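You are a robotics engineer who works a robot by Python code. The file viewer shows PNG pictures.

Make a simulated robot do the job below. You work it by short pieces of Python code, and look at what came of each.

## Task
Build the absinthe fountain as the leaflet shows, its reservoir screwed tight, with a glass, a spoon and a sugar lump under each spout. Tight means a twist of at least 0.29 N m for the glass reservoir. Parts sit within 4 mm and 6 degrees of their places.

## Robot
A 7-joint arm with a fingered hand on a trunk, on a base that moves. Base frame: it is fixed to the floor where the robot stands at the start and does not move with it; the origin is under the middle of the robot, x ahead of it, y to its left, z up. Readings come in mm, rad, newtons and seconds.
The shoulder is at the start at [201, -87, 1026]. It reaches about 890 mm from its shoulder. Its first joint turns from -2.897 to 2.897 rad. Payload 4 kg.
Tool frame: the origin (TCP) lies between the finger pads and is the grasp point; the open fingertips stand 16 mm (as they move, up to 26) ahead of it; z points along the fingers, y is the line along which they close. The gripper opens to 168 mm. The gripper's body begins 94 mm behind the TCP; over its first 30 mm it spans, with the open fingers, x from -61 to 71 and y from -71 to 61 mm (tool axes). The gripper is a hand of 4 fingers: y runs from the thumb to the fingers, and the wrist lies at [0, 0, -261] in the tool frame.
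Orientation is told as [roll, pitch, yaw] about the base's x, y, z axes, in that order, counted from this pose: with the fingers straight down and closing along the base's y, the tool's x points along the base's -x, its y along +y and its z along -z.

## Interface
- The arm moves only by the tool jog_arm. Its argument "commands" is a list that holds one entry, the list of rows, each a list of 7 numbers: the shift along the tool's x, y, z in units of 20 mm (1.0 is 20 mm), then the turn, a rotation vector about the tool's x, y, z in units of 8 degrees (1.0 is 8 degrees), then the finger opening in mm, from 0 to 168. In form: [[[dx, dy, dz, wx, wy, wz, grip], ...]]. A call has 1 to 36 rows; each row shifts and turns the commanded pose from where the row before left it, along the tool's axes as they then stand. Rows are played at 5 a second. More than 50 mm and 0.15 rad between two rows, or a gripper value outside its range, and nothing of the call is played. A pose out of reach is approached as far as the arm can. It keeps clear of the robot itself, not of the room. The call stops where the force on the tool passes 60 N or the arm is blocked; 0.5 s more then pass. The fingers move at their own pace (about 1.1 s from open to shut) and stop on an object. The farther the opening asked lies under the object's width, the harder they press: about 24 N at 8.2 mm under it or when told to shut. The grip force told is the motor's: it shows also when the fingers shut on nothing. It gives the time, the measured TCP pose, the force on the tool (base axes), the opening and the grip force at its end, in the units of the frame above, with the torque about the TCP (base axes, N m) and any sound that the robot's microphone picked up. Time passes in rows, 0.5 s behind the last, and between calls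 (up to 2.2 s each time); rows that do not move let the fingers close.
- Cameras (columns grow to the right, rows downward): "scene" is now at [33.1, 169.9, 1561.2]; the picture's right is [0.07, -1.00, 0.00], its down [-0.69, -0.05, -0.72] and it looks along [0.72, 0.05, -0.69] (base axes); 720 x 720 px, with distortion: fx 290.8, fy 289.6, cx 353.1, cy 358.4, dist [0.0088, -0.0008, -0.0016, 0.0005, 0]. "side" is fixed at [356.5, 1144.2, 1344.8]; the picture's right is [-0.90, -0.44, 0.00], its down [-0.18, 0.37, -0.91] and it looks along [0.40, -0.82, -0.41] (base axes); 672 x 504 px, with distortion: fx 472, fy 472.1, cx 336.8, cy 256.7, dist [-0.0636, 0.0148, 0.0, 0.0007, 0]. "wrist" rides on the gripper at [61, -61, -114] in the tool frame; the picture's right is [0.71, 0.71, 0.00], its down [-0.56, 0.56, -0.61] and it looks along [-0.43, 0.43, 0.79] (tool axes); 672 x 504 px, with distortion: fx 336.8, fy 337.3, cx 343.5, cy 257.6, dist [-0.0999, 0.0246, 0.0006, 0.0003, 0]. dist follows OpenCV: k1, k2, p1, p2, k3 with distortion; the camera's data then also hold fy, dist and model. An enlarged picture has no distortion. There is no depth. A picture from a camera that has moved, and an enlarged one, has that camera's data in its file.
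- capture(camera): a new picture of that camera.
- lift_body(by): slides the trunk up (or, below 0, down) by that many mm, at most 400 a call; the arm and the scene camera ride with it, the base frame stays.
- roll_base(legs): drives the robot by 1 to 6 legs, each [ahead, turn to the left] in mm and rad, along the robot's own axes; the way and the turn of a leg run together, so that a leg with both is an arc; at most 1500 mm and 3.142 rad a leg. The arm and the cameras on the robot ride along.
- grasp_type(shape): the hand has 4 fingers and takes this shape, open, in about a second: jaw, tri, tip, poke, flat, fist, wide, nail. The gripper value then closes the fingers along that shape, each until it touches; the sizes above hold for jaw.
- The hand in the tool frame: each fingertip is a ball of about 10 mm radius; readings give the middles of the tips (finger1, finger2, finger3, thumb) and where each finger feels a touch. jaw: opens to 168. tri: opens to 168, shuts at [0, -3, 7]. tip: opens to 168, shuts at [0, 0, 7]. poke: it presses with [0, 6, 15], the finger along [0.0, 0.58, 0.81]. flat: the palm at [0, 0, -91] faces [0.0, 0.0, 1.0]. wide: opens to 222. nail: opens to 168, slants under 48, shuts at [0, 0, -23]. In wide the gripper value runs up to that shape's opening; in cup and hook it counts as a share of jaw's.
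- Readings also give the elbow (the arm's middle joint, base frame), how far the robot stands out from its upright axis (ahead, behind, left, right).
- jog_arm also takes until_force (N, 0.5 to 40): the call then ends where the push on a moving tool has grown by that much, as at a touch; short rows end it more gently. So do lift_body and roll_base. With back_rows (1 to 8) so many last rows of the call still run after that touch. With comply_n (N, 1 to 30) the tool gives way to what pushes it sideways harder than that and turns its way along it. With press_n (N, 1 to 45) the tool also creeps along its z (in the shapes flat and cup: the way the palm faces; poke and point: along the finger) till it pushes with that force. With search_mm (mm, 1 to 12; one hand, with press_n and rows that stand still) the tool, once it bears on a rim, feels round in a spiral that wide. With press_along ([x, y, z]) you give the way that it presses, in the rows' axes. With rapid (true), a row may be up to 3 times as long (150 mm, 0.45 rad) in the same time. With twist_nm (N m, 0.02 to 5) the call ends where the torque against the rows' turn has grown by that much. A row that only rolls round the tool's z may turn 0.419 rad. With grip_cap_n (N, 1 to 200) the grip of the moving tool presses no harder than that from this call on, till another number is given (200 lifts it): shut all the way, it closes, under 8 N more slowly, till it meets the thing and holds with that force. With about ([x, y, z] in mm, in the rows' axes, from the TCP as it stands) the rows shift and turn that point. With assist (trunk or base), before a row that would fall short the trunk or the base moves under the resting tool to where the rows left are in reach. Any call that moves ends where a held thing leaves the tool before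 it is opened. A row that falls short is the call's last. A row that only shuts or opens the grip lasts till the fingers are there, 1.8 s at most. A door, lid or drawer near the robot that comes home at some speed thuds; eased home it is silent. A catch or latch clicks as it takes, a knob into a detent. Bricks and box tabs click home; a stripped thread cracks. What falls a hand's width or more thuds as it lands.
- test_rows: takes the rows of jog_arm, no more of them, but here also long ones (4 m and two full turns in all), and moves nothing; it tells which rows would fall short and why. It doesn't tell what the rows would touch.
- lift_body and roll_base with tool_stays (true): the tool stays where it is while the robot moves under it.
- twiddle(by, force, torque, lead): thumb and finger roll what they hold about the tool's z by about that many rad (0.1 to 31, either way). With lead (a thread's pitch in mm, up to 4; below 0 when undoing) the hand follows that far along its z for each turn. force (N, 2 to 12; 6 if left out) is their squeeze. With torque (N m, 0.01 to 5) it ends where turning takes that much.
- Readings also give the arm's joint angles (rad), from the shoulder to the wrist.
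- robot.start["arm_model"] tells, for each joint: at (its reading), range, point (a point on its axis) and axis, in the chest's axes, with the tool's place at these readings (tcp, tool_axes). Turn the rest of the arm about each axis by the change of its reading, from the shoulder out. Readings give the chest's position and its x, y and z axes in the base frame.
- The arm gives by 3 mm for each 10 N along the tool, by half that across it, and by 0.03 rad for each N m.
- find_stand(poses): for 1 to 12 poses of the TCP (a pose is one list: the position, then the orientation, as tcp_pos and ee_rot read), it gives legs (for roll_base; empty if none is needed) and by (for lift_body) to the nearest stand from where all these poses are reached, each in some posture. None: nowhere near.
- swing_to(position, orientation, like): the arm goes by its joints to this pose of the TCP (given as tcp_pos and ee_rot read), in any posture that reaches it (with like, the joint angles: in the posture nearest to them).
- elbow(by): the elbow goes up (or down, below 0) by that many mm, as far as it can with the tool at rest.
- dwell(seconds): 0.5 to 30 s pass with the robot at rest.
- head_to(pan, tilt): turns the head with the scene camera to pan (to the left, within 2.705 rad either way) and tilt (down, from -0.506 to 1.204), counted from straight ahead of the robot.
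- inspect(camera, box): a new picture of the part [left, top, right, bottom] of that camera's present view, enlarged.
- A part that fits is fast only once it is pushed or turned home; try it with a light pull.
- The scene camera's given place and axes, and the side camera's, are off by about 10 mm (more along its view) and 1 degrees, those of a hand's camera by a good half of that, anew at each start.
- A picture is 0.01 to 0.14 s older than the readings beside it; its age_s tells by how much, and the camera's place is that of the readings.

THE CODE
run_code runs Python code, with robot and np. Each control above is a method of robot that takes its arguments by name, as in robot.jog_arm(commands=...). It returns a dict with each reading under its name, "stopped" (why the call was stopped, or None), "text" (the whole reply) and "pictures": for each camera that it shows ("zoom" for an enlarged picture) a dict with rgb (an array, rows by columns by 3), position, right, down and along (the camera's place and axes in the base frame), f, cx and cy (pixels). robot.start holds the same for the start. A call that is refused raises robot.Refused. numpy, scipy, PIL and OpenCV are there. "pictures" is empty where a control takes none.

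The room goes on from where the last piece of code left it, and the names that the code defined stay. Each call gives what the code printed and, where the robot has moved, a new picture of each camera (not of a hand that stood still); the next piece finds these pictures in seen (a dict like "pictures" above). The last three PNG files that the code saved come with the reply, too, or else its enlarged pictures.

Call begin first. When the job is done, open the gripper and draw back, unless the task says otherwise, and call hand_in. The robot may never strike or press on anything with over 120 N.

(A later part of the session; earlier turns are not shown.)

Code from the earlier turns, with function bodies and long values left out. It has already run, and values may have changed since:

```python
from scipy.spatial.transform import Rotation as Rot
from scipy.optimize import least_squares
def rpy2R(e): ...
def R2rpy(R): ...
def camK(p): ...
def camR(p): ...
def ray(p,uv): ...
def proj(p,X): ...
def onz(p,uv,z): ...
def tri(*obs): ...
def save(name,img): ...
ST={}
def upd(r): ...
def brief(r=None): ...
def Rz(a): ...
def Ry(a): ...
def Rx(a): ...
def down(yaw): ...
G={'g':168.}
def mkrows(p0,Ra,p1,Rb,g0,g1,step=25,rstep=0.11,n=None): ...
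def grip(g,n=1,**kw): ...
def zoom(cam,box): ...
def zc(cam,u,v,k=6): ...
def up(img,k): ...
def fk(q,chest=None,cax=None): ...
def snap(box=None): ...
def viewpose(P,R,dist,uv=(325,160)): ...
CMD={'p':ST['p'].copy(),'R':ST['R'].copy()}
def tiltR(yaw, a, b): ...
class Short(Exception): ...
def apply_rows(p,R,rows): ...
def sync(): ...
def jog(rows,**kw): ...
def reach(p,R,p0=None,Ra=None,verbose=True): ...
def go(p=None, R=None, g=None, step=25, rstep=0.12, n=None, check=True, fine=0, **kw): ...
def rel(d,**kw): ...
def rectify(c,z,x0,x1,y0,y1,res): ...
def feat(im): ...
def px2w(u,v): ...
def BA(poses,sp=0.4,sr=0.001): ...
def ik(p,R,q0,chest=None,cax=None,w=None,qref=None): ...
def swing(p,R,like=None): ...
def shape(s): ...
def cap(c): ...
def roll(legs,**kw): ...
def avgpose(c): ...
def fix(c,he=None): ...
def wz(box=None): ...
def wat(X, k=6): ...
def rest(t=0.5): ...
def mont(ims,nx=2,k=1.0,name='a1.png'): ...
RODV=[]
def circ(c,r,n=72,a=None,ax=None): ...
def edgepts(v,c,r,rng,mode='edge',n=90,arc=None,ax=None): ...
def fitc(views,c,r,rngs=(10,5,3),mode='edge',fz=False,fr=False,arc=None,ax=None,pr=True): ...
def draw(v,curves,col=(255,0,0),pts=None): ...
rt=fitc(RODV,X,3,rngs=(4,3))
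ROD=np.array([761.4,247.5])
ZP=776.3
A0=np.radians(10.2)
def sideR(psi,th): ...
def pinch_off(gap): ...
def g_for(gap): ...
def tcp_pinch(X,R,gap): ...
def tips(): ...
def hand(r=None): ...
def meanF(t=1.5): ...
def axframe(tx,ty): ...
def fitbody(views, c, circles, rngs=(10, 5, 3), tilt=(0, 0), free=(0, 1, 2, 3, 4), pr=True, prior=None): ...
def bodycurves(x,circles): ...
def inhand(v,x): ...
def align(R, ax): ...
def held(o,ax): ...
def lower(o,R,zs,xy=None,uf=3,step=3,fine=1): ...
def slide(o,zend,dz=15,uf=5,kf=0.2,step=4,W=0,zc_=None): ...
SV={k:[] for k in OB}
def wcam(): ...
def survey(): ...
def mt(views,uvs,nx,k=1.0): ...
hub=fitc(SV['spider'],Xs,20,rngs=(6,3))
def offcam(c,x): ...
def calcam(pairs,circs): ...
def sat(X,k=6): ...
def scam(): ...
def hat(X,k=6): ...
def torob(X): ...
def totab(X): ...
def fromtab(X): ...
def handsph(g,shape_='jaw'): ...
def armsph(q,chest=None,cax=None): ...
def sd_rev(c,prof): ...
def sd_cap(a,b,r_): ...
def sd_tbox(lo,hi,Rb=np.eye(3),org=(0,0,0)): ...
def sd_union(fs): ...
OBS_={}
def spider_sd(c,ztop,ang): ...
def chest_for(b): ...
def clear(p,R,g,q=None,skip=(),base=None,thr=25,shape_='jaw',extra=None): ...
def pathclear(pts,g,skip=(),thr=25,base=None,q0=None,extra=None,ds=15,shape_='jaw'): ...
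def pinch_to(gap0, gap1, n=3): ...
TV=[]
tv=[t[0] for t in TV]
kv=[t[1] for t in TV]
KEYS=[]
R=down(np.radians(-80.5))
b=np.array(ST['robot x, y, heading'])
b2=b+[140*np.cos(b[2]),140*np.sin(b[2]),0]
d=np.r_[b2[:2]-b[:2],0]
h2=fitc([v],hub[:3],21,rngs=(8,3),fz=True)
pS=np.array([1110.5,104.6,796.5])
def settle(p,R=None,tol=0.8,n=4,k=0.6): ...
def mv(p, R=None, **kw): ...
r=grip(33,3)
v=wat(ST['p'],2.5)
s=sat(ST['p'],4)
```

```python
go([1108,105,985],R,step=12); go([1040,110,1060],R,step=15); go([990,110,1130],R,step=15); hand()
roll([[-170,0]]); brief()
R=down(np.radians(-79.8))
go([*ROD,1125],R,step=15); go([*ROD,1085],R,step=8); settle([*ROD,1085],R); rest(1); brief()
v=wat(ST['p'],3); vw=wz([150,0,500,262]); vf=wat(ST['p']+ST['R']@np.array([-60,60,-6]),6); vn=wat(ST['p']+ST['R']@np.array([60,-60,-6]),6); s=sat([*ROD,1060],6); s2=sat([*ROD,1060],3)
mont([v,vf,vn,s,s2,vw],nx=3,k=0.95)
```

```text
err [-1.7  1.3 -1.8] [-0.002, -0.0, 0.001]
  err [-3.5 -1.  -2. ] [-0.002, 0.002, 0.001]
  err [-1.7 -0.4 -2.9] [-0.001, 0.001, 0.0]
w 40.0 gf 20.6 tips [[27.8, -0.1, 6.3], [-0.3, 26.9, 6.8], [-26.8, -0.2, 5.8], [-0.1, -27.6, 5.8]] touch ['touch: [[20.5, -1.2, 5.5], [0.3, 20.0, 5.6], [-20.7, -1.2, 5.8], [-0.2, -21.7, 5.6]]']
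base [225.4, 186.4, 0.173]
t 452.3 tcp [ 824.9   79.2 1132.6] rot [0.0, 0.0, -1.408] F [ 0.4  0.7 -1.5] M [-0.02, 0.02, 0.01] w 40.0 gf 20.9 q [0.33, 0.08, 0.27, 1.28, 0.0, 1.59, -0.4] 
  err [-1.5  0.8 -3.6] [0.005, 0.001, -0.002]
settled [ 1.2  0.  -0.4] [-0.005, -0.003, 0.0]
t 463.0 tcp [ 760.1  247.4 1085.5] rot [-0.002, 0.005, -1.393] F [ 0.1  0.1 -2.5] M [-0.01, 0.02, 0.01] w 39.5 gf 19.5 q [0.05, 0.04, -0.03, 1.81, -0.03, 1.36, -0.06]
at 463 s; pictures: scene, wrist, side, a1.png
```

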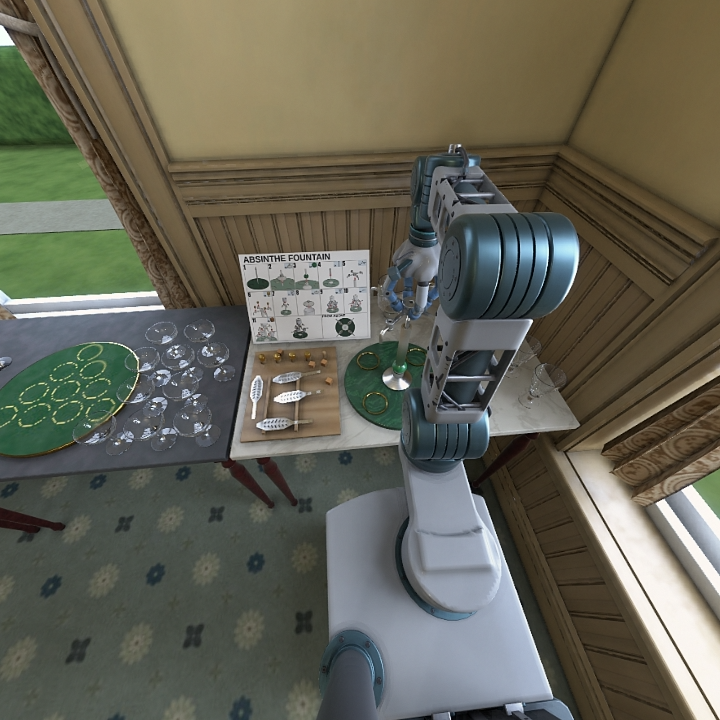

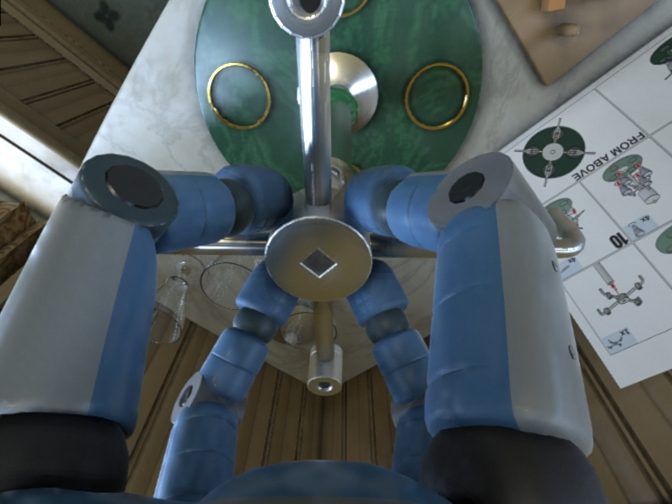

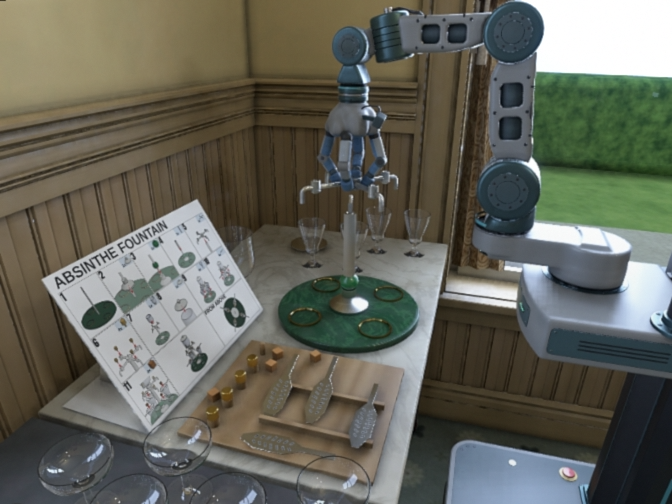

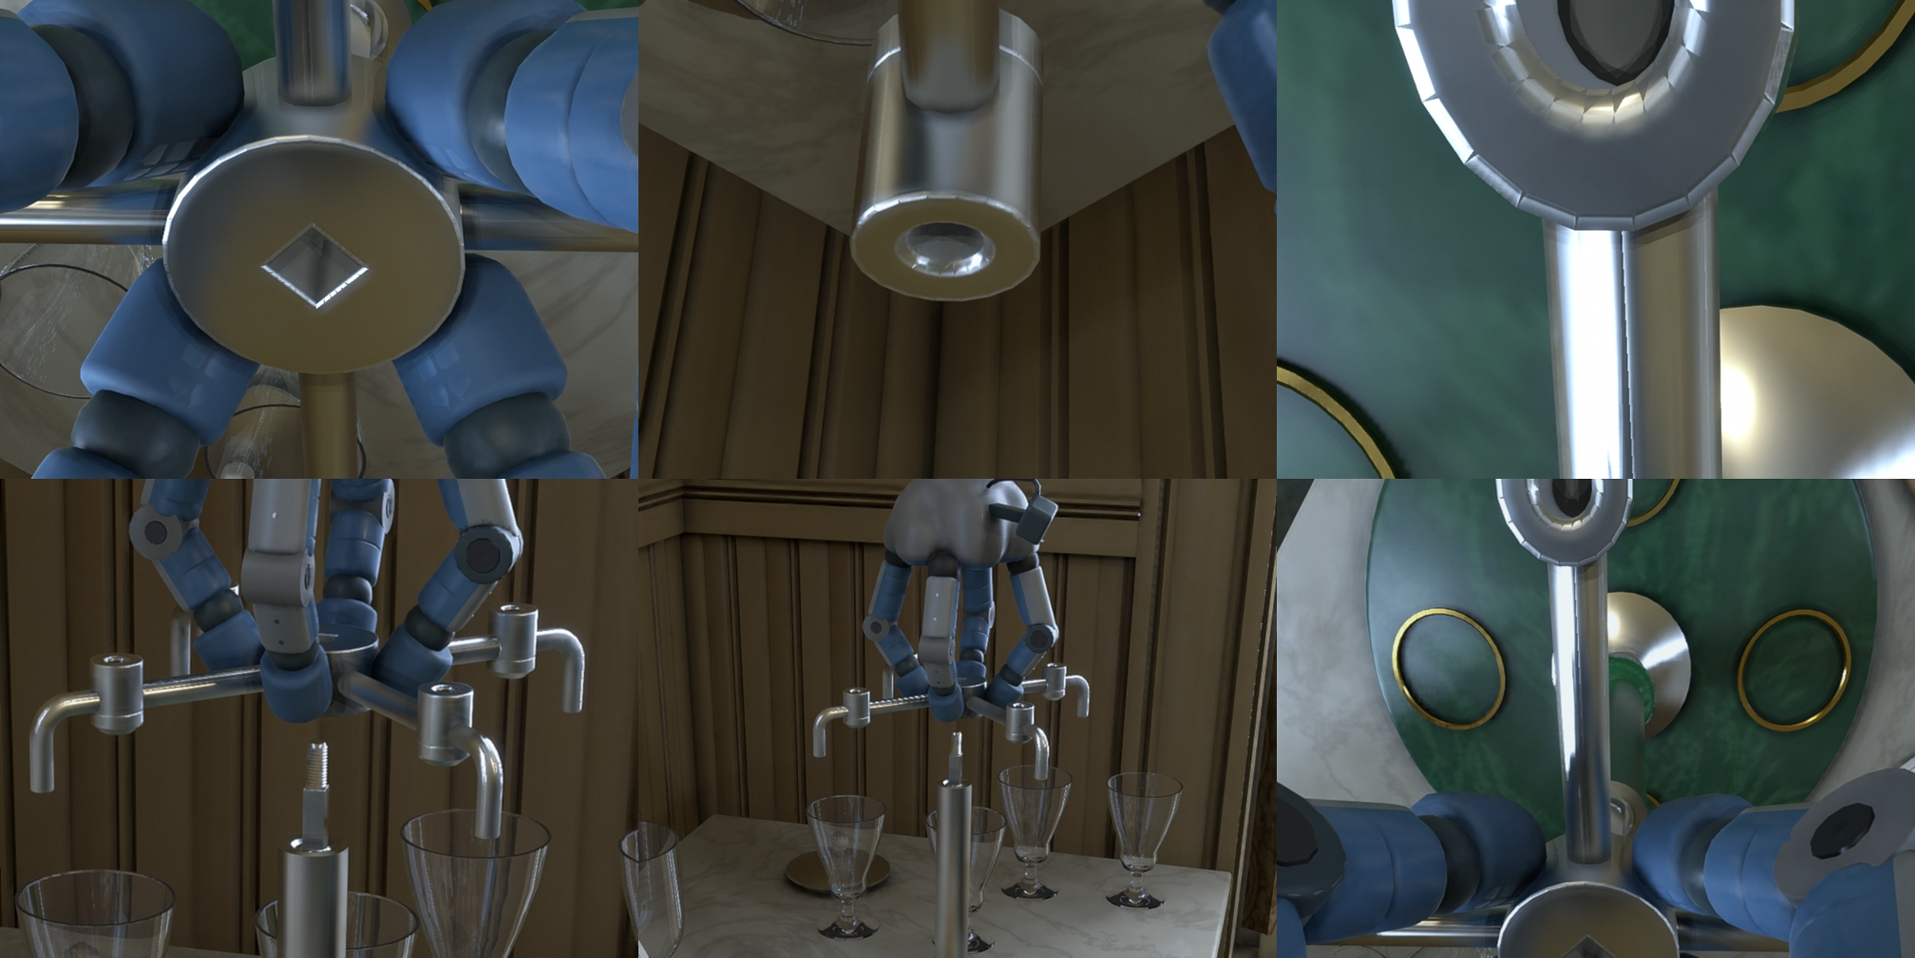

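```python
def spider_pts(x):
    Rm=Rot.from_rotvec([x[3],x[4],0]).as_matrix()@Rz(x[5]); return x[:3]+np.array([[0,0,0]]+[[85*np.cos(k*np.pi/2),85*np.sin(k*np.pi/2),1.0] for k in range(4)])@Rm.T
k_=0.95
obs=[(v,0,(315/k_,266/k_),1),(vf,1,(946/k_-672,247/k_),1),(s,2,(116/k_,661/k_-504),1),(s,3,(445/k_,690/k_-504),1),(s,4,(513/k_,608/k_-504),1)]
def f(x): P_=spider_pts(x); return np.concatenate([(proj(c,P_[i])-uv)*w*(0.4 if c is not s else 1) for c,i,uv,w in obs])
so=least_squares(f,[*ROD,1091,0,0,np.radians(-34.8)],x_scale=[1,1,1,.01,.01,.01]); x=so.x; print(x[:3],np.degrees(x[3:]),so.fun)
print(v['P'],ST['p'])
hb=fitbody([v],x[:3],[(-0.3,20.9,None,'edge')],tilt=x[3:5],free=(0,1,2),rngs=(6,3))
print('rod tip in side view',proj(s,rt[:3])*k_+[0,504*k_])
# square on the rod
sq=lambda z,a,h=4.5: np.array([[*ROD,z]])+np.array([[h,h,0],[-h,h,0],[-h,-h,0],[h,-h,0]])@Rz(a).T
ims=[]
for rv in RODV:
    im=draw(rv,[sq(1035,A0),sq(1011,A0)]); u=proj(rv,[*ROD,1030]).astype(int); ims.append(up(im[u[1]-110:u[1]+110,u[0]-70:u[0]+70],3))
save('a1.png',np.hstack(ims))
```

```text
[ 760.68  246.81 1091.65] [  0.26   0.14 -35.21] [ 0.25  0.34  0.05 -0.01  0.05  0.08  0.08  0.02  0.31  0.1 ]
[ 760.79  247.16 1085.51] [ 760.1  247.4 1085.5]
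body [ 760.38  246.76 1092.05] tilt deg [0.26 0.14] med px 0.28 60
rod tip in side view [317.28 739.76]
at 463 s; pictures: a1.png
```

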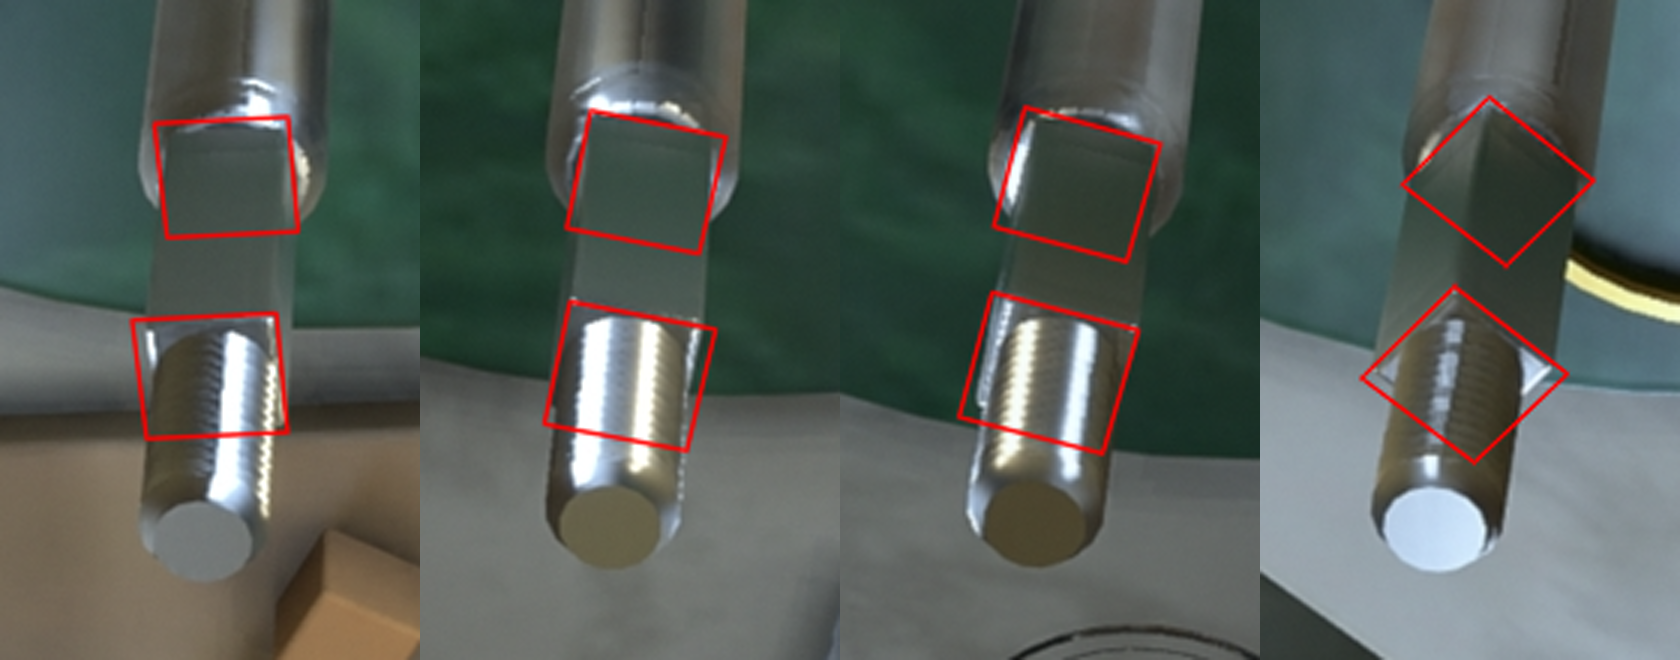

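```python
oS=v['RR'].T@(x[:3]-[0,0,22]-v['P']); print(oS)
R1=Rz(np.radians(0.4))@Rot.from_rotvec([-x[3],-x[4],0]).as_matrix()@v['RR']
settle(np.array([*ROD,1060])-R1@oS,R1,tol=0.7)
ok=lower(oS,R1,[1054,1045,1038,1028,1018],step=2)
print(ok)
if ok:
    r=rel([0,0,-12],step=1,until_force=3); brief(); print(ST['p']+ST['R']@oS); print(meanF())
hand(); mont([wat(ST['p']+[0,0,10],3),sat([*ROD,1020],6)])
```

```text
[-0.42 -0.16 15.85]
settled [-0.93 -0.98  1.15] [0.003, -0.001, -0.001]
  err [ 2.44  1.27 -2.11] [0.002, -0.002, -0.0]
z 1054 part [ 759.82  246.42 1054.65] F [-0.3, -0.1, -2.0] M [-0.01, 0.02, -0.01] gf 19.7
  err [ 2.09  0.89 -2.35] [0.002, -0.003, -0.0]
z 1045 part [ 761.11  247.42 1045.25] F [0.6, 0.6, -2.9] M [-0.02, 0.01, 0.02] gf 20.1
  err [ 3.05  1.1  -3.7 ] [0.002, -0.003, -0.0]
z 1038 part [ 760.31  247.22 1039.35] F [0.5, 0.1, -2.1] M [-0.01, 0.0, 0.0] gf 19.5
  err [ 2.4   0.93 -2.65] [0.002, -0.003, -0.0]
z 1028 part [ 761.61  247.52 1026.95] F [-1.6, -0.1, -2.3] M [-0.01, 0.01, 0.03] gf 20.8
  err [ 1.06 -0.11 -3.2 ] [0.002, -0.003, -0.0]
z 1018 part [ 762.81  248.52 1018.55] F [-0.6, 0.8, -2.4] M [0.02, 0.01, -0.02] gf 19.9
True
STOPPED stopped in row 8: the force on the tool changed by as much as was asked; the commanded pose now lies on the row's line, as far along as the tool got
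t 476.5 tcp [ 763.1  247.4 1029.7] rot [-0.001, -0.002, -1.384] F [ 0.3  0.4 -2.8] M [0.01, 0.02, 0.0] w 39.5 gf 20.0 q [0.04, 0.03, 0.02, 1.96, 0.01, 1.17, -0.09] STOP:stopped in row 8: the force on the tool changed by as much as was asked; the commanded pose now lies on the row's line, as far along as the tool got
[ 763.01  246.92 1013.85]
(array([ 0.1, -0.4, -3. ]), array([-0.02,  0.02,  0.  ]))
w 40.2 gf 20.4 tips [[27.2, 0.0, 4.5], [-0.3, 26.9, 6.8], [-26.8, -0.2, 5.8], [-0.1, -27.6, 5.8]] touch ['touch: [[20.9, -0.3, 4.8], [-0.1, 20.1, 6.9], [-21.9, -0.5, 6.2], [0.1, -21.5, 6.5]]']
at 478 s; pictures: scene, wrist, side, a1.png
```

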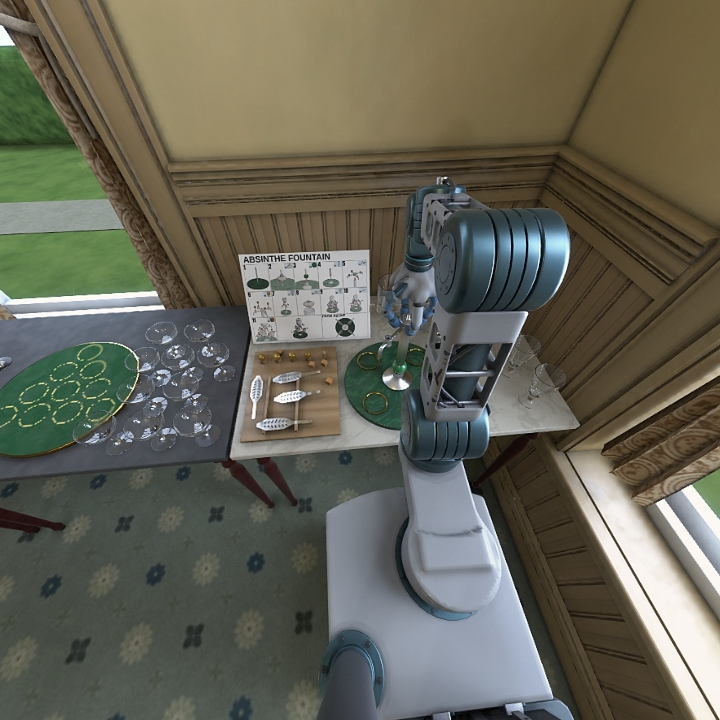

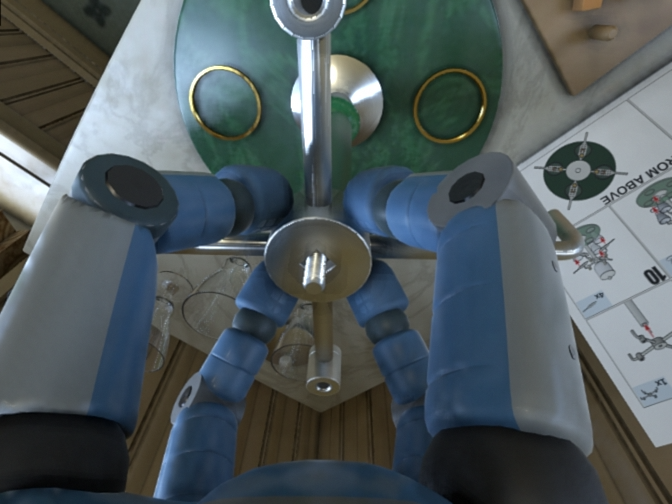

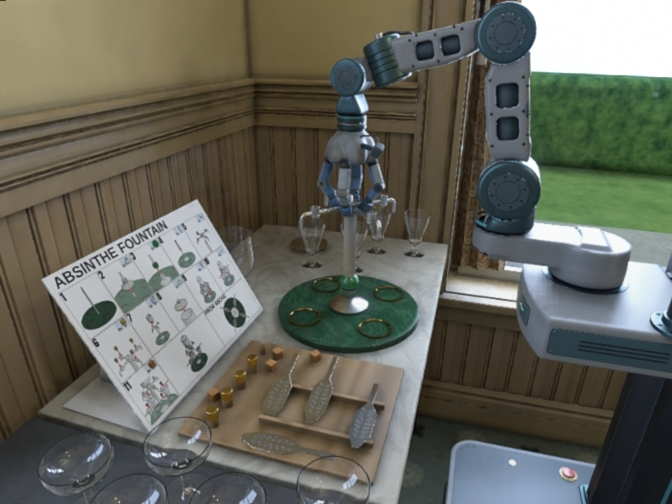

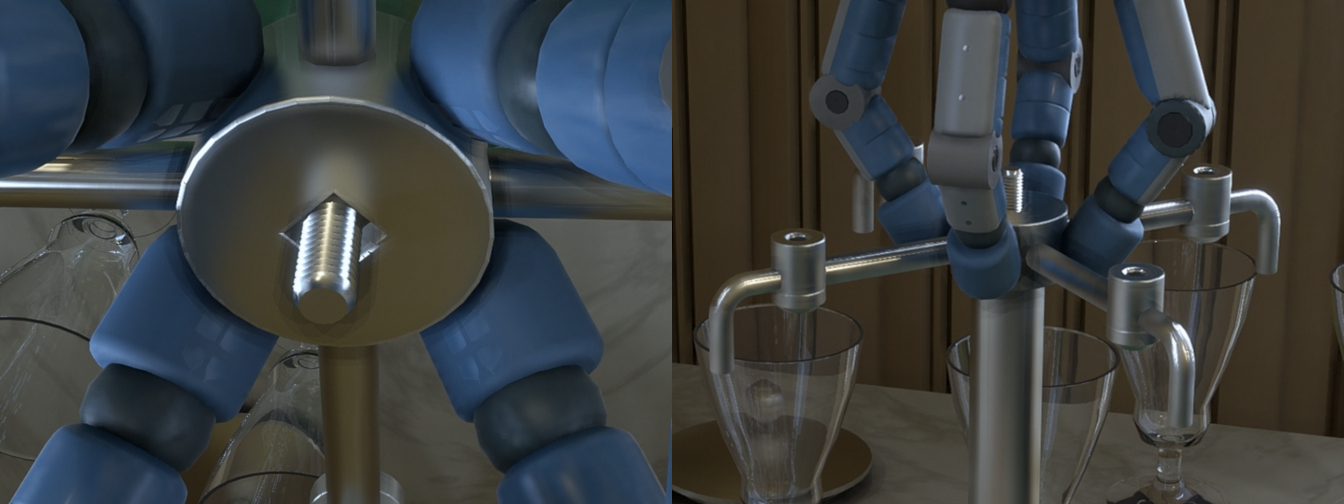

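```python
r=rel([0,0,-4],step=0.6,until_force=6); brief(); print(ST['p']+ST['R']@oS)
rel([0,0,-0.4]); grip(62,2); rel([0,0,90],step=12); grip(168)
SP=[]
for yaw in [-0.6,-2.2,0.7]:
    R=down(yaw); p=viewpose(np.array([*ROD,1036.]),R,260,uv=(325,170)); go(p,R); rest(); brief(); SP.append(wz([120,0,520,300]))
SK=[np.array([ROD[0]+85*np.cos(a),ROD[1]+85*np.sin(a),1037]) for a in A0-np.pi/4+np.arange(4)*np.pi/2]
mont([draw(v,[circ(k,10.5) for k in SK]+[circ([*ROD,1036],21)]) for v in SP]+[sat([*ROD,1020],6)])
```

```text
err [ 1.7 -1.  -3.3] [-0.0, 0.001, -0.0]
t 479.9 tcp [ 761.4  248.4 1029. ] rot [0.0, -0.002, -1.384] F [-0.8  0.5  2.7] M [0.01, 0.0, -0.03] w 40.2 gf 21.2 q [0.04, 0.03, 0.02, 1.96, 0.01, 1.16, -0.09] 
[ 761.32  247.92 1013.15]
  err [ 1.7 -1.  -3.7] [-0.0, 0.001, -0.0]
  err [ 2.4 -0.2  1.2] [0.0, 0.0, 0.0]
t 489.1 tcp [ 741.5  258.4 1160.3] rot [-0.001, -0.002, -0.6] F [ 0.6  0.  -1.1] M [0.0, 0.01, 0.0] w 168.0 gf 0.0 q [0.14, -0.15, -0.08, 1.6, -0.04, 1.62, -0.75] 
t 492.6 tcp [ 770.5  266.7 1160.8] rot [-0.001, 0.005, -2.197] F [-0.5 -0.5  0.3] M [-0.01, -0.01, -0.02] w 168.0 gf 0.0 q [-0.1, 0.17, 0.04, 1.47, 0.1, 1.63, 0.62] 
t 498.6 tcp [ 746.   232.3 1160.1] rot [-0.005, -0.005, 0.704] F [0.  0.4 0.2] M [-0.01, -0.03, -0.03] w 168.0 gf 0.1 q [0.38, -0.44, -0.04, 1.57, -0.01, 1.61, -2.03]
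at 499 s; pictures: scene, wrist, side, a1.png
```

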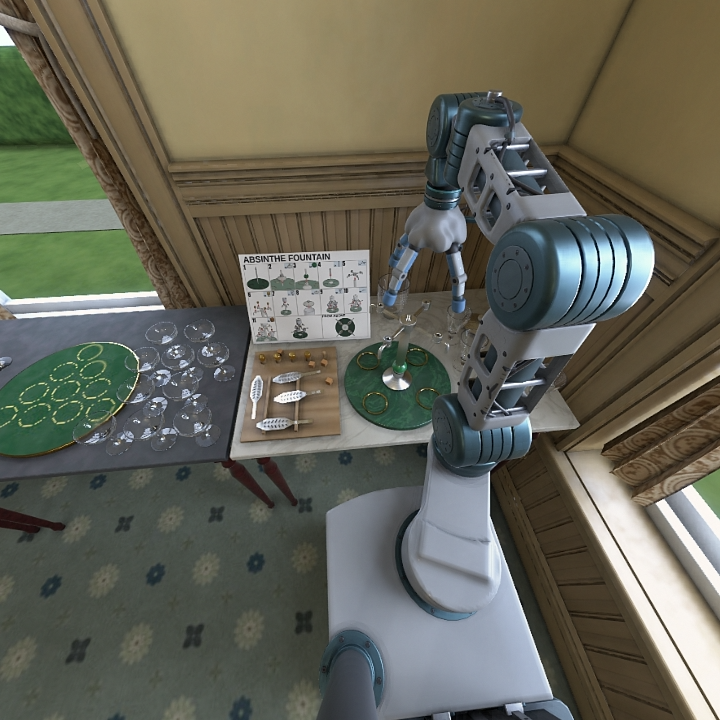

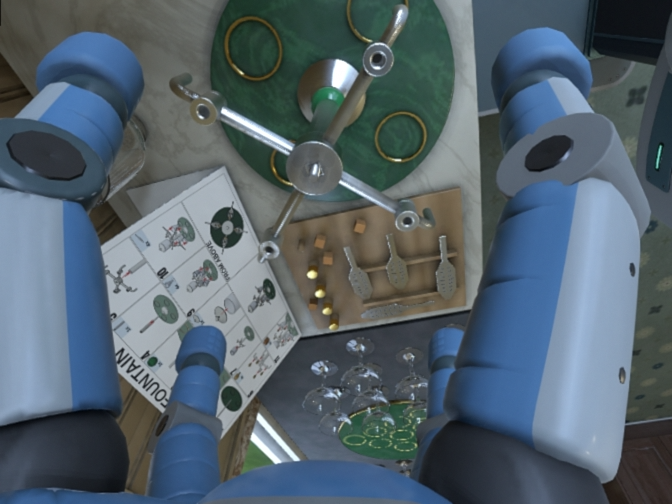

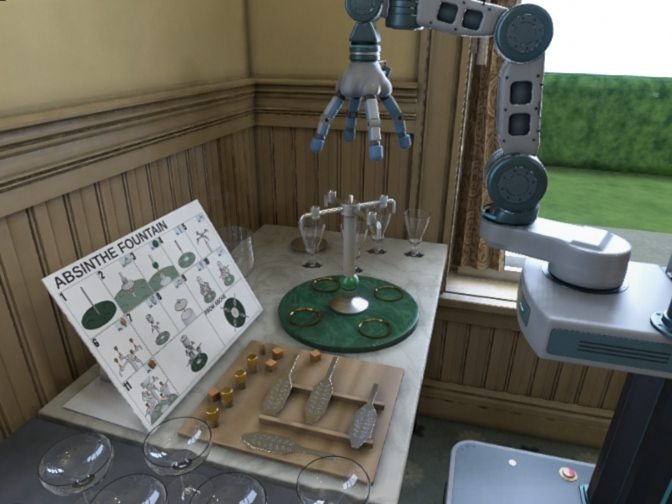

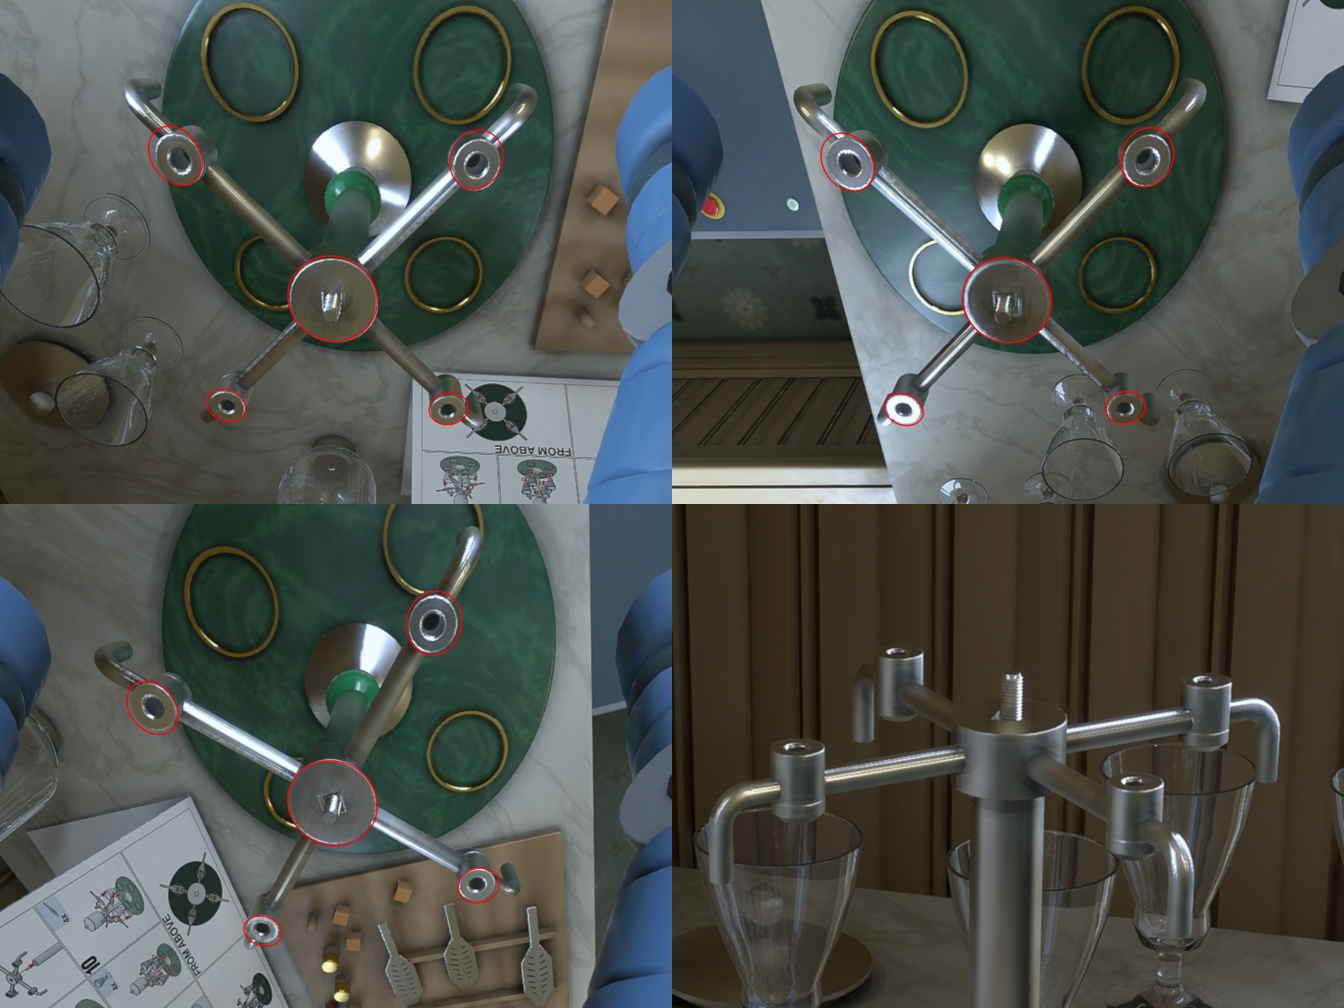

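```python
SKF=[fitc(SP,k,10,rngs=(4,2)) for k in SK]
for g,k in zip(SKF,SK): print(g[:3]-k)
LUMPS=[]
for views,uvs in [(tv,[(286,184),(994,176),(1541,251)]),(tv,[(378,180),(1053,273),(1555,174)]),(kv,[(257,788),(876,711),(1641,810)])]:
    X,e=mt(views,uvs,3,0.95); LUMPS.append(X); print('lump',X,e,totab(X))
X,e=mt([t[2] for t in TV],[(150,211),(1052,29),(423,1095)],2,1.2); LUMPS.append(X); print('lump',X,e,totab(X))
OBS_['spider']=spider_sd(ROD,1036,A0-np.pi/4)
for i,X in enumerate(LUMPS): OBS_['lump%d'%i]=sd_rev([X[0],X[1],768],[(11,0),(11,17)])
for i,X in enumerate(KEYS): OBS_['key%d'%i]=sd_rev([X[0],X[1],768],[(10.5,0),(10.5,34)])
OBS_['peg']=sd_rev([840.5,492.3,768],[(6,0),(6,32)])
for i,X in enumerate(KEYS):
    for yaw in np.radians([-35,-50,-20,-80]):
        print(i,round(np.degrees(yaw)),clear([X[0],X[1],801.5],down(yaw),32,skip=('key%d'%i,'tray','table'),thr=15))
mont([sat([815,570,790],6),sat([810,650,790],6)])
```

```text
fit [ 831.17  198.39 1037.07    8.97] med px 0.52 270
fit [ 810.01  316.35 1037.97    9.42] med px 0.48 270
fit [ 692.75  295.77 1037.03    9.43] med px 0.67 270
fit [ 713.29  178.05 1037.03    9.44] med px 0.49 270
[-0.03 -0.6   0.07]
[ 0.1  -0.94  0.97]
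[ 1.15 -0.24  0.03]
[0.4  0.35 0.03]
lump [807.53 488.33 784.08] [1.1, 0.7, 0.6] [ 88.05 228.85 784.08]
lump [797.11 527.26 785.9 ] [0.7, 0.6, 0.3] [ 84.69 269.01 785.9 ]
lump [840.41 644.06 786.57] [1.2, 0.6, 0.6] [147.98 376.3  786.57]
lump [735.55 461.47 785.87] [0.6, 0.3, 0.3] [ 12.45 215.16 785.87]
0 -35 [(-0.9, 'lump1', 't3'), (13.5, 'key1', 'f1')]
0 -50 [(-1.5, 'lump1', 't3'), (5.5, 'key1', 'f0'), (13.0, 'peg', 'f2')]
0 -20 [(2.7, 'lump1', 't3'), (5.2, 'key1', 'f1')]
0 -80 [(-4.3, 'key1', 'f0'), (-0.7, 'lump1', 't3'), (7.0, 'peg', 'f2')]
1 -35 [(9.9, 'lump2', 't1'), (13.4, 'key2', 'f1'), (13.5, 'key0', 'f3')]
1 -50 [(5.5, 'key0', 'f2'), (5.7, 'key2', 'f0'), (13.0, 'lump2', 't1')]
1 -20 [(5.1, 'key2', 'f1'), (5.2, 'key0', 'f3'), (9.3, 'lump2', 't1')]
1 -80 [(-4.3, 'key0', 'f2'), (-4.3, 'key2', 'f0')]
2 -35 [(0.9, 'lump2', 't2'), (13.4, 'key1', 'f3'), (13.5, 'key3', 'f0')]
2 -50 [(1.7, 'lump2', 't1'), (5.3, 'key3', 'f0'), (5.7, 'key1', 'f2')]
2 -20 [(-1.5, 'lump2', 't2'), (5.1, 'key1', 'f3'), (5.5, 'key3', 'f1')]
2 -80 [(-4.3, 'key1', 'f2'), (-4.3, 'key3', 'f0'), (-1.5, 'lump2', 't1')]
3 -35 [(13.5, 'key2', 'f2')]
3 -50 [(5.3, 'key2', 'f2')]
3 -20 [(5.5, 'key2', 'f3')]
3 -80 [(-4.3, 'key2', 'f2')]
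at 499 s; pictures: a1.png
```

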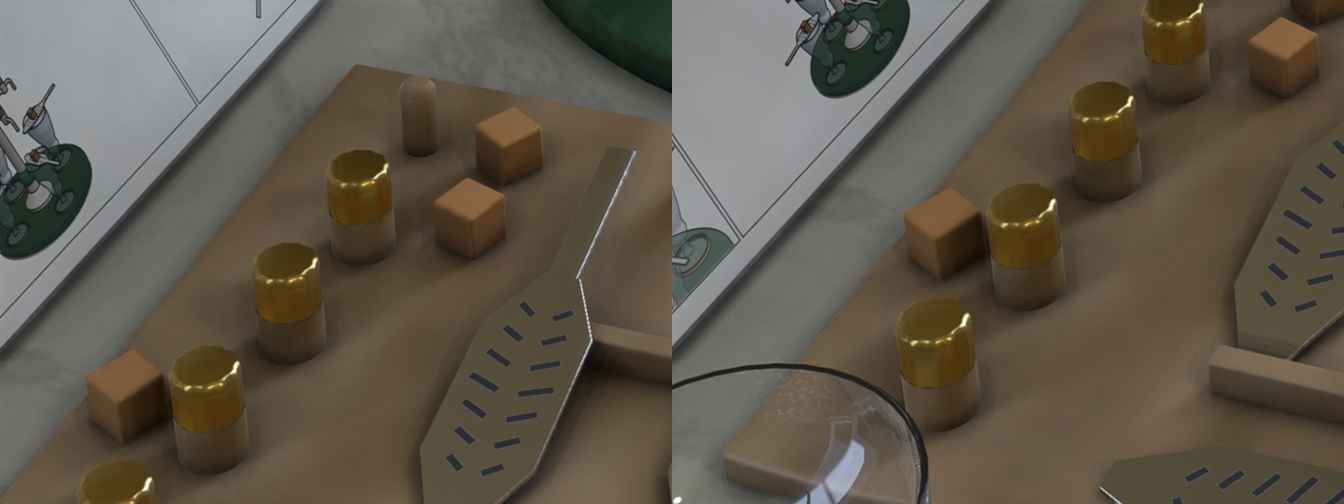

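```python
def arc(b,a,t):
    x,y,h=b; c=a if abs(t)<1e-6 else a*np.sin(t/2)/(t/2); return np.array([x+c*np.cos(h+t/2),y+c*np.sin(h+t/2),h+t])
def base_t(xt,yt,dh=0): X=fromtab([xt,yt,0]); return np.array([X[0],X[1],A0+dh])
def plan_base(tg,L=150):
    b=np.array(ST['robot x, y, heading'],float)
    def f(u):
        e=arc(arc(arc(b,-L,u[0]),-L,u[1]),u[2],0)-tg; return e*[1,1,300]
    u=least_squares(f,[0,0,2*L]).x
    return [[-L,u[0]],[-L,u[1]],[u[2],0]]
def to_line(tg):
    # last leg: an arc toward the target, from the measured pose
    b=np.array(ST['robot x, y, heading'],float)
    def f(u): return (arc(arc(b,u[0],u[1]),u[0],u[2])-tg)*[1,1,300]
    u=least_squares(f,[np.dot(tg[:2]-b[:2],[np.cos(b[2]),np.sin(b[2])])/2,0,0]).x
    return [[u[0],u[1]],[u[0],u[2]]]
go([720,250,1170],down(-0.6),g=32)
tg=base_t(-520,180); legs=plan_base(tg); print(tg,legs)
roll(legs[:2]); l2=to_line(tg); print(l2); roll(l2); brief()
```

```text
[217.74 332.57   0.18] [[-150, np.float64(-1.0570906421437352)], [-150, np.float64(1.0621142258471568)], [np.float64(264.8166333957967), 0]]
base [-43.2, 285.5, 0.158]
[[np.float64(132.58192750631184), np.float64(0.0309266418689095)], [np.float64(132.58192750631184), np.float64(-0.010903058165487896)]]
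base [217.9, 332.9, 0.179]
t 509.6 tcp [ 713.   398.8 1169. ] rot [0.004, 0.0, -0.593] F [ 1.  -0.4 -0.1] M [0.0, 0.04, 0.02] w 30.7 gf 0.0 q [0.15, -0.17, -0.16, 1.66, 0.03, 1.64, -0.81]
at 510 s; pictures: scene, wrist, side
```

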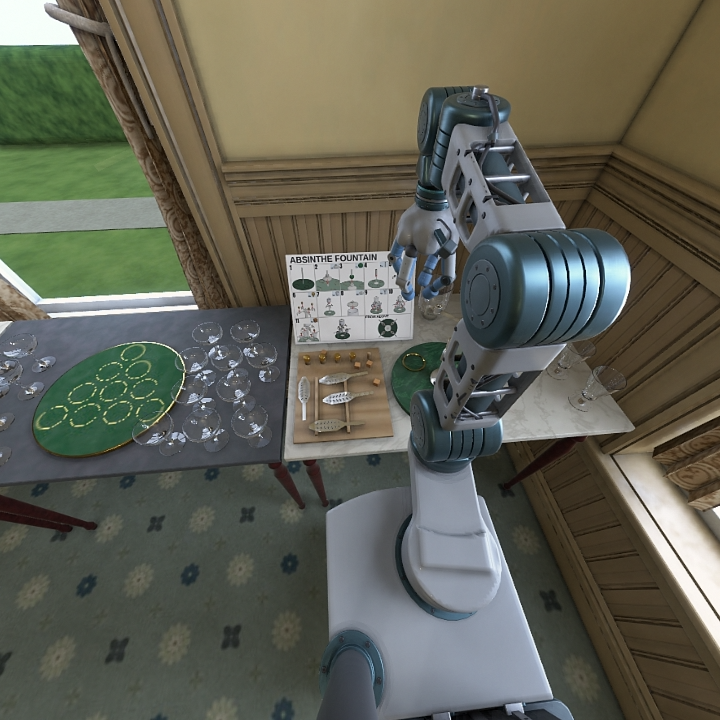

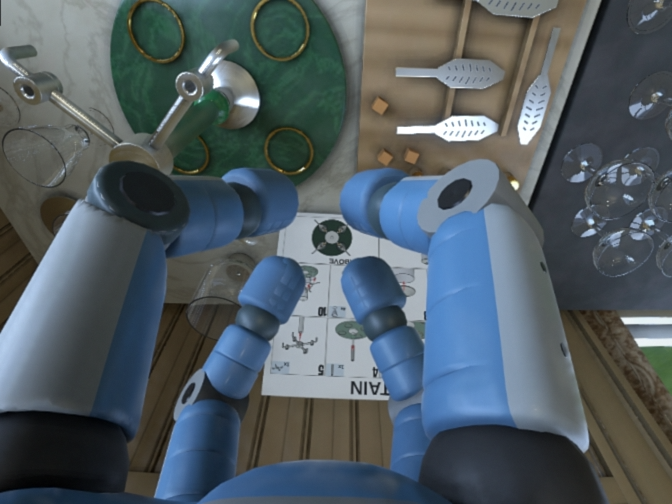

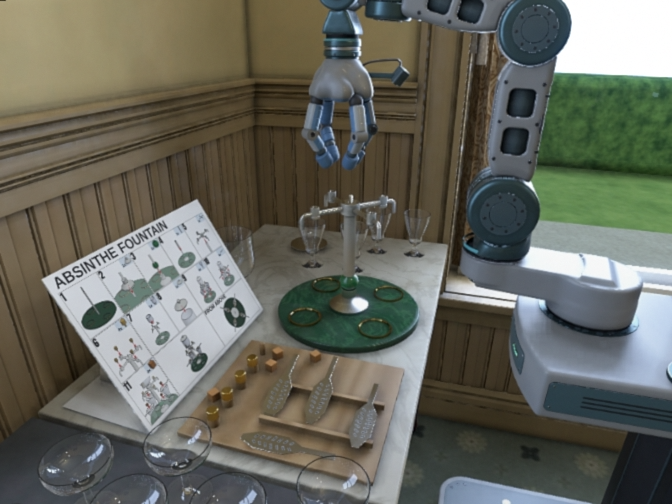

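```python
def go(p=None,R=None,g=None,step=25,rstep=0.12,n=None,check=True,**kw):
    p=CMD['p'].copy() if p is None else np.array(p,float); R=CMD['R'].copy() if R is None else R
    g=G['g'] if g is None else g
    if check and not reach(p,R): raise Short('out of reach')
    r=jog(mkrows(CMD['p'],CMD['R'],p,R,g,g,step,rstep,n),**kw)
    e=p-ST['p']; er=Rot.from_matrix(R@ST['R'].T).as_rotvec()
    if not r['stopped'] and (np.linalg.norm(e)>6 or np.linalg.norm(er)>0.025): print('  err',e,np.round(er,3).tolist())
    return r
def key_over(i,yaw):
    X=KEYS[i]; R=down(np.radians(yaw)); p=np.array([X[0],X[1],802.5])
    pathclear([(CMD['p'],CMD['R']),([X[0]-10,X[1],1110],R),(p+[0,0,150],R),(p,R)],32,thr=40,skip=('key%d'%i,'tray','table'),ds=25)
    go([X[0]-10,X[1],1110],R,g=32); go(p+[0,0,150],R); go(p+[0,0,45],R,step=15); settle(p+[0,0,45],R,tol=1.2); rest()
    v=wat([X[0],X[1],795],5); kf=fitbody([v],[X[0],X[1],802],[(-1.5,9.9,'far','edge'),(-18,10,'near','edge')],free=(0,1),rngs=(12,5,3))
    return v,kf,R
v,kf,R=key_over(3,-35)
KC=[(-1.5,9.9),(-18,10)]
mont([draw(v,bodycurves(kf,KC),pts=tips()),sat(KEYS[3]+[0,0,20],6)])
```

```text
clear [(13.6, 'key2', 'f2'), (18.4, 'lump2', 't2')] ikerr 0.0 qend [-0.2  -0.28  0.95  1.36  0.    0.83 -0.3 ]
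  err [ 0.07 -1.89 -6.  ] [0.001, -0.003, 0.001]
settled [-0.83 -0.09  1.3 ] [-0.0, -0.002, 0.001]
body [799.62 691.34 802.  ] tilt deg [0. 0.] med px 1.8 89
at 521 s; pictures: scene, wrist, side, a1.png
```

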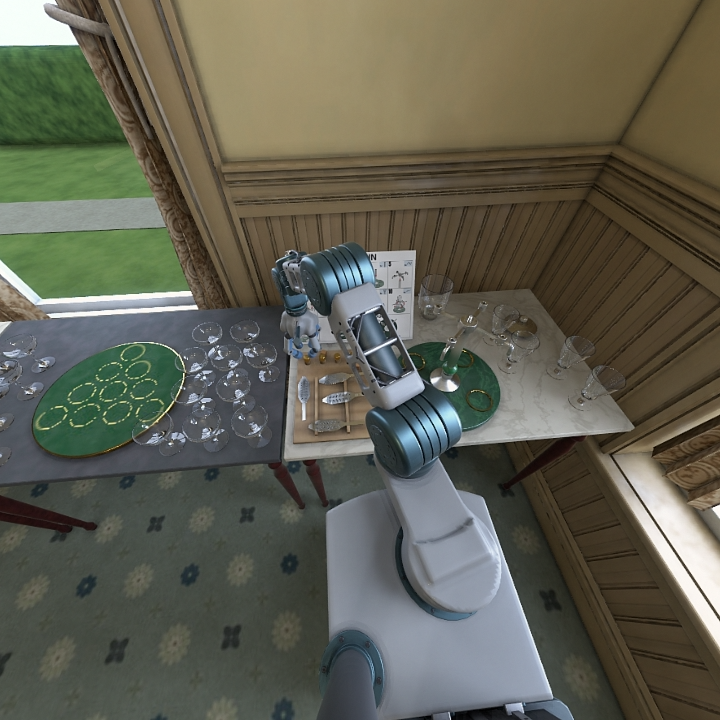

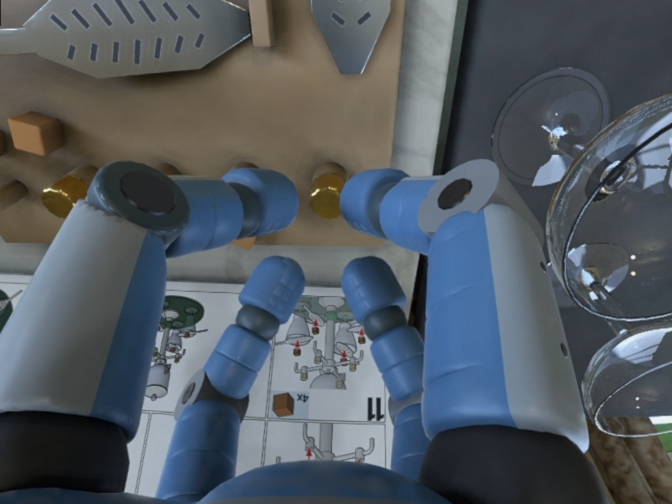

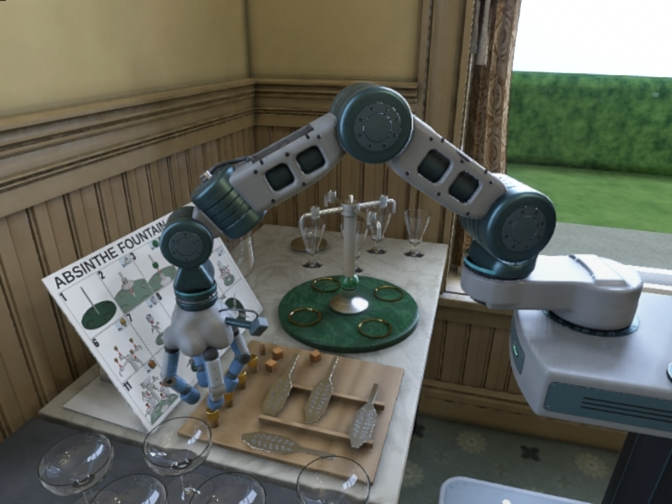

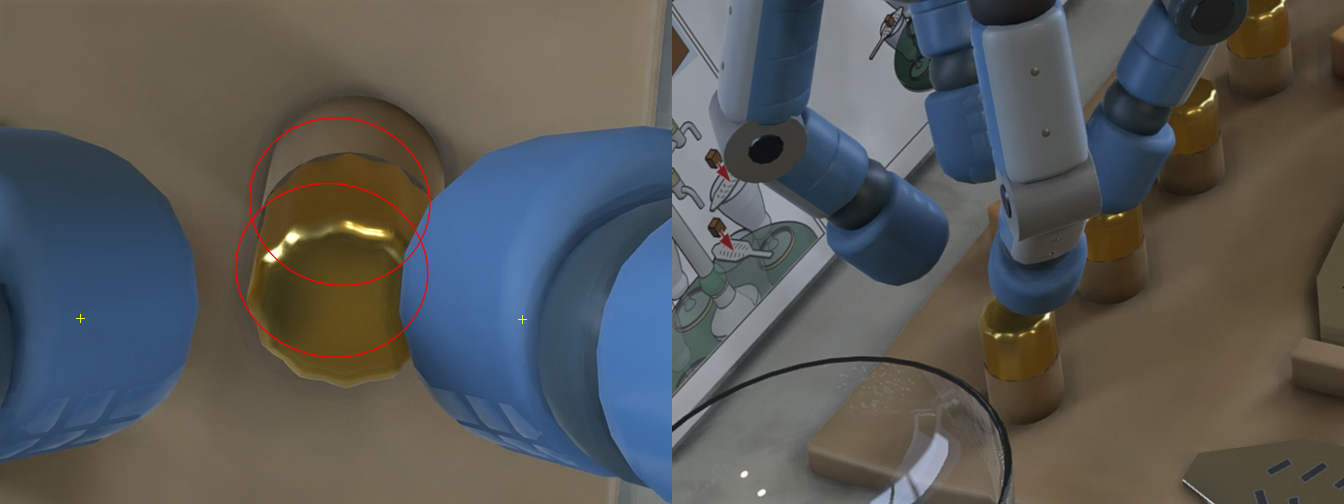

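```python
s=sat(KEYS[3]+[0,0,20],6)
print(tri((v,(342,303)),(s,(1017-672,318))))
print(tri((v,(342,303)),(kv[0],(391/.95,743/.95-504)),(kv[1],(988/.95-672,798/.95-504))))
for z in (801,802,803,804): print(onz(v,(342,303),z))
print(v['P'],ST['p'],v['raw']['position'])
cv_=[circ([801.5,692.3,z],10) for z in (768.3,784.3,801)]
mont([draw(v,cv_),draw(s,cv_)])
```

```text
(array([802.23, 692.67, 799.61]), [1.0, 1.0])
(array([801.6 , 692.87, 802.3 ]), [0.3, 0.6, 0.3])
[802.61 692.92 801.  ]
[802.07 692.89 802.  ]
[801.53 692.86 803.  ]
[800.99 692.82 804.  ]
[801.09 692.03 846.61] [801.5 692.2 846.2] [716.6 676.7 961.4]
at 521 s; pictures: a1.png
```

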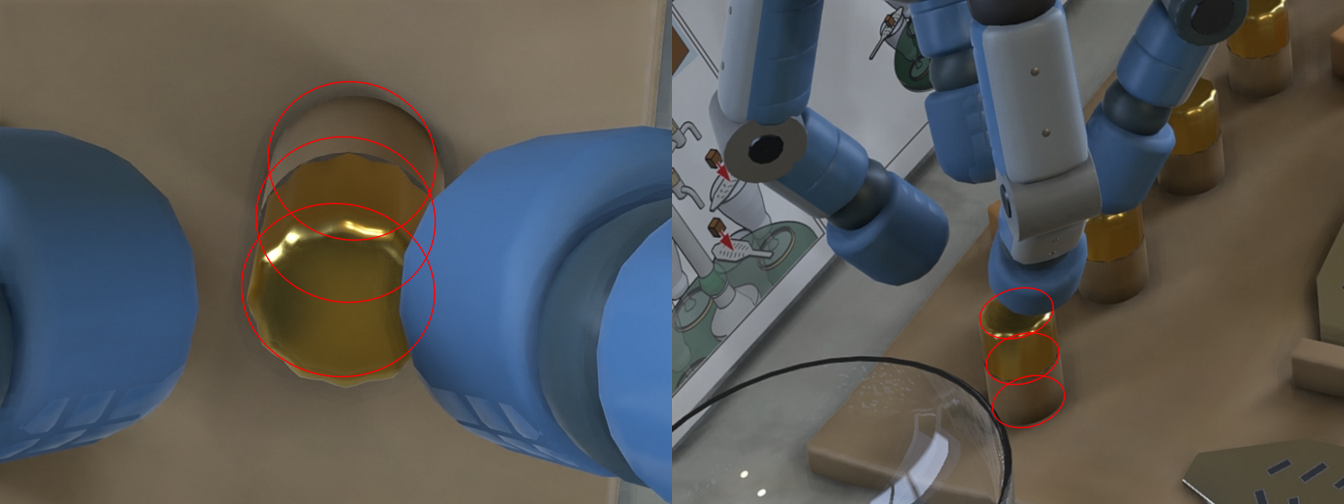

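```python
def key_take(xy,R,z=801.5):
    p=np.array([*xy,z]); mv(p+[0,0,14],R,step=8); settle(p+[0,0,14],R,tol=1.0,n=2); mv(p,R,step=3,until_force=4); settle(p,R,tol=0.9,n=3)
    grip(23,2); r=grip(12,3); hand(r); brief()
    r=rel([0,0,30],step=3,until_force=6); rest(); hand(); brief()
key_take([802.3,692.7],R)
v=wat(ST['p'],5); s=sat(ST['p']-[0,0,10],6); mont([v,s])
```

```text
settled [ 0.6  0.3 -1.5] [-0.0, -0.004, 0.0]
settled [ 0.  -0.9  1.7] [0.002, -0.005, 0.0]
w 26.7 gf 24.0 tips [[16.2, 0.4, 3.8], [0.5, 14.9, 3.2], [-16.4, 0.0, 3.9], [0.4, -16.9, 3.8]] touch ['touch: [[8.5, -0.7, 4.7], [0.2, 9.1, 2.9], [-9.4, 0.0, 4.6], [-0.6, -10.1, 4.0]]']
t 529.3 tcp [802.4 693.5 799.7] rot [-0.005, 0.003, -0.611] F [ 0.2 -0.6 -0.5] M [0.0, 0.03, 0.0] w 26.7 gf 24.0 q [-0.26, -0.21, 0.96, 1.35, 0.0, 0.83, -0.32] 
w 26.7 gf 23.8 tips [[16.2, 0.4, 3.8], [0.5, 14.9, 3.2], [-16.4, 0.0, 3.9], [0.4, -16.9, 3.8]] touch ['touch: [[8.8, 0.9, 4.5], [0.2, 9.1, 3.3], [-10.5, -0.3, 3.9], [-0.6, -9.2, 5.3]]']
t 532.2 tcp [803.  691.6 831.8] rot [-0.005, 0.003, -0.611] F [ 0.  -0.3  0. ] M [0.01, -0.02, 0.0] w 26.7 gf 23.8 q [-0.25, -0.21, 0.89, 1.36, 0.0, 0.89, -0.32]
at 532 s; pictures: scene, wrist, side, a1.png
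```

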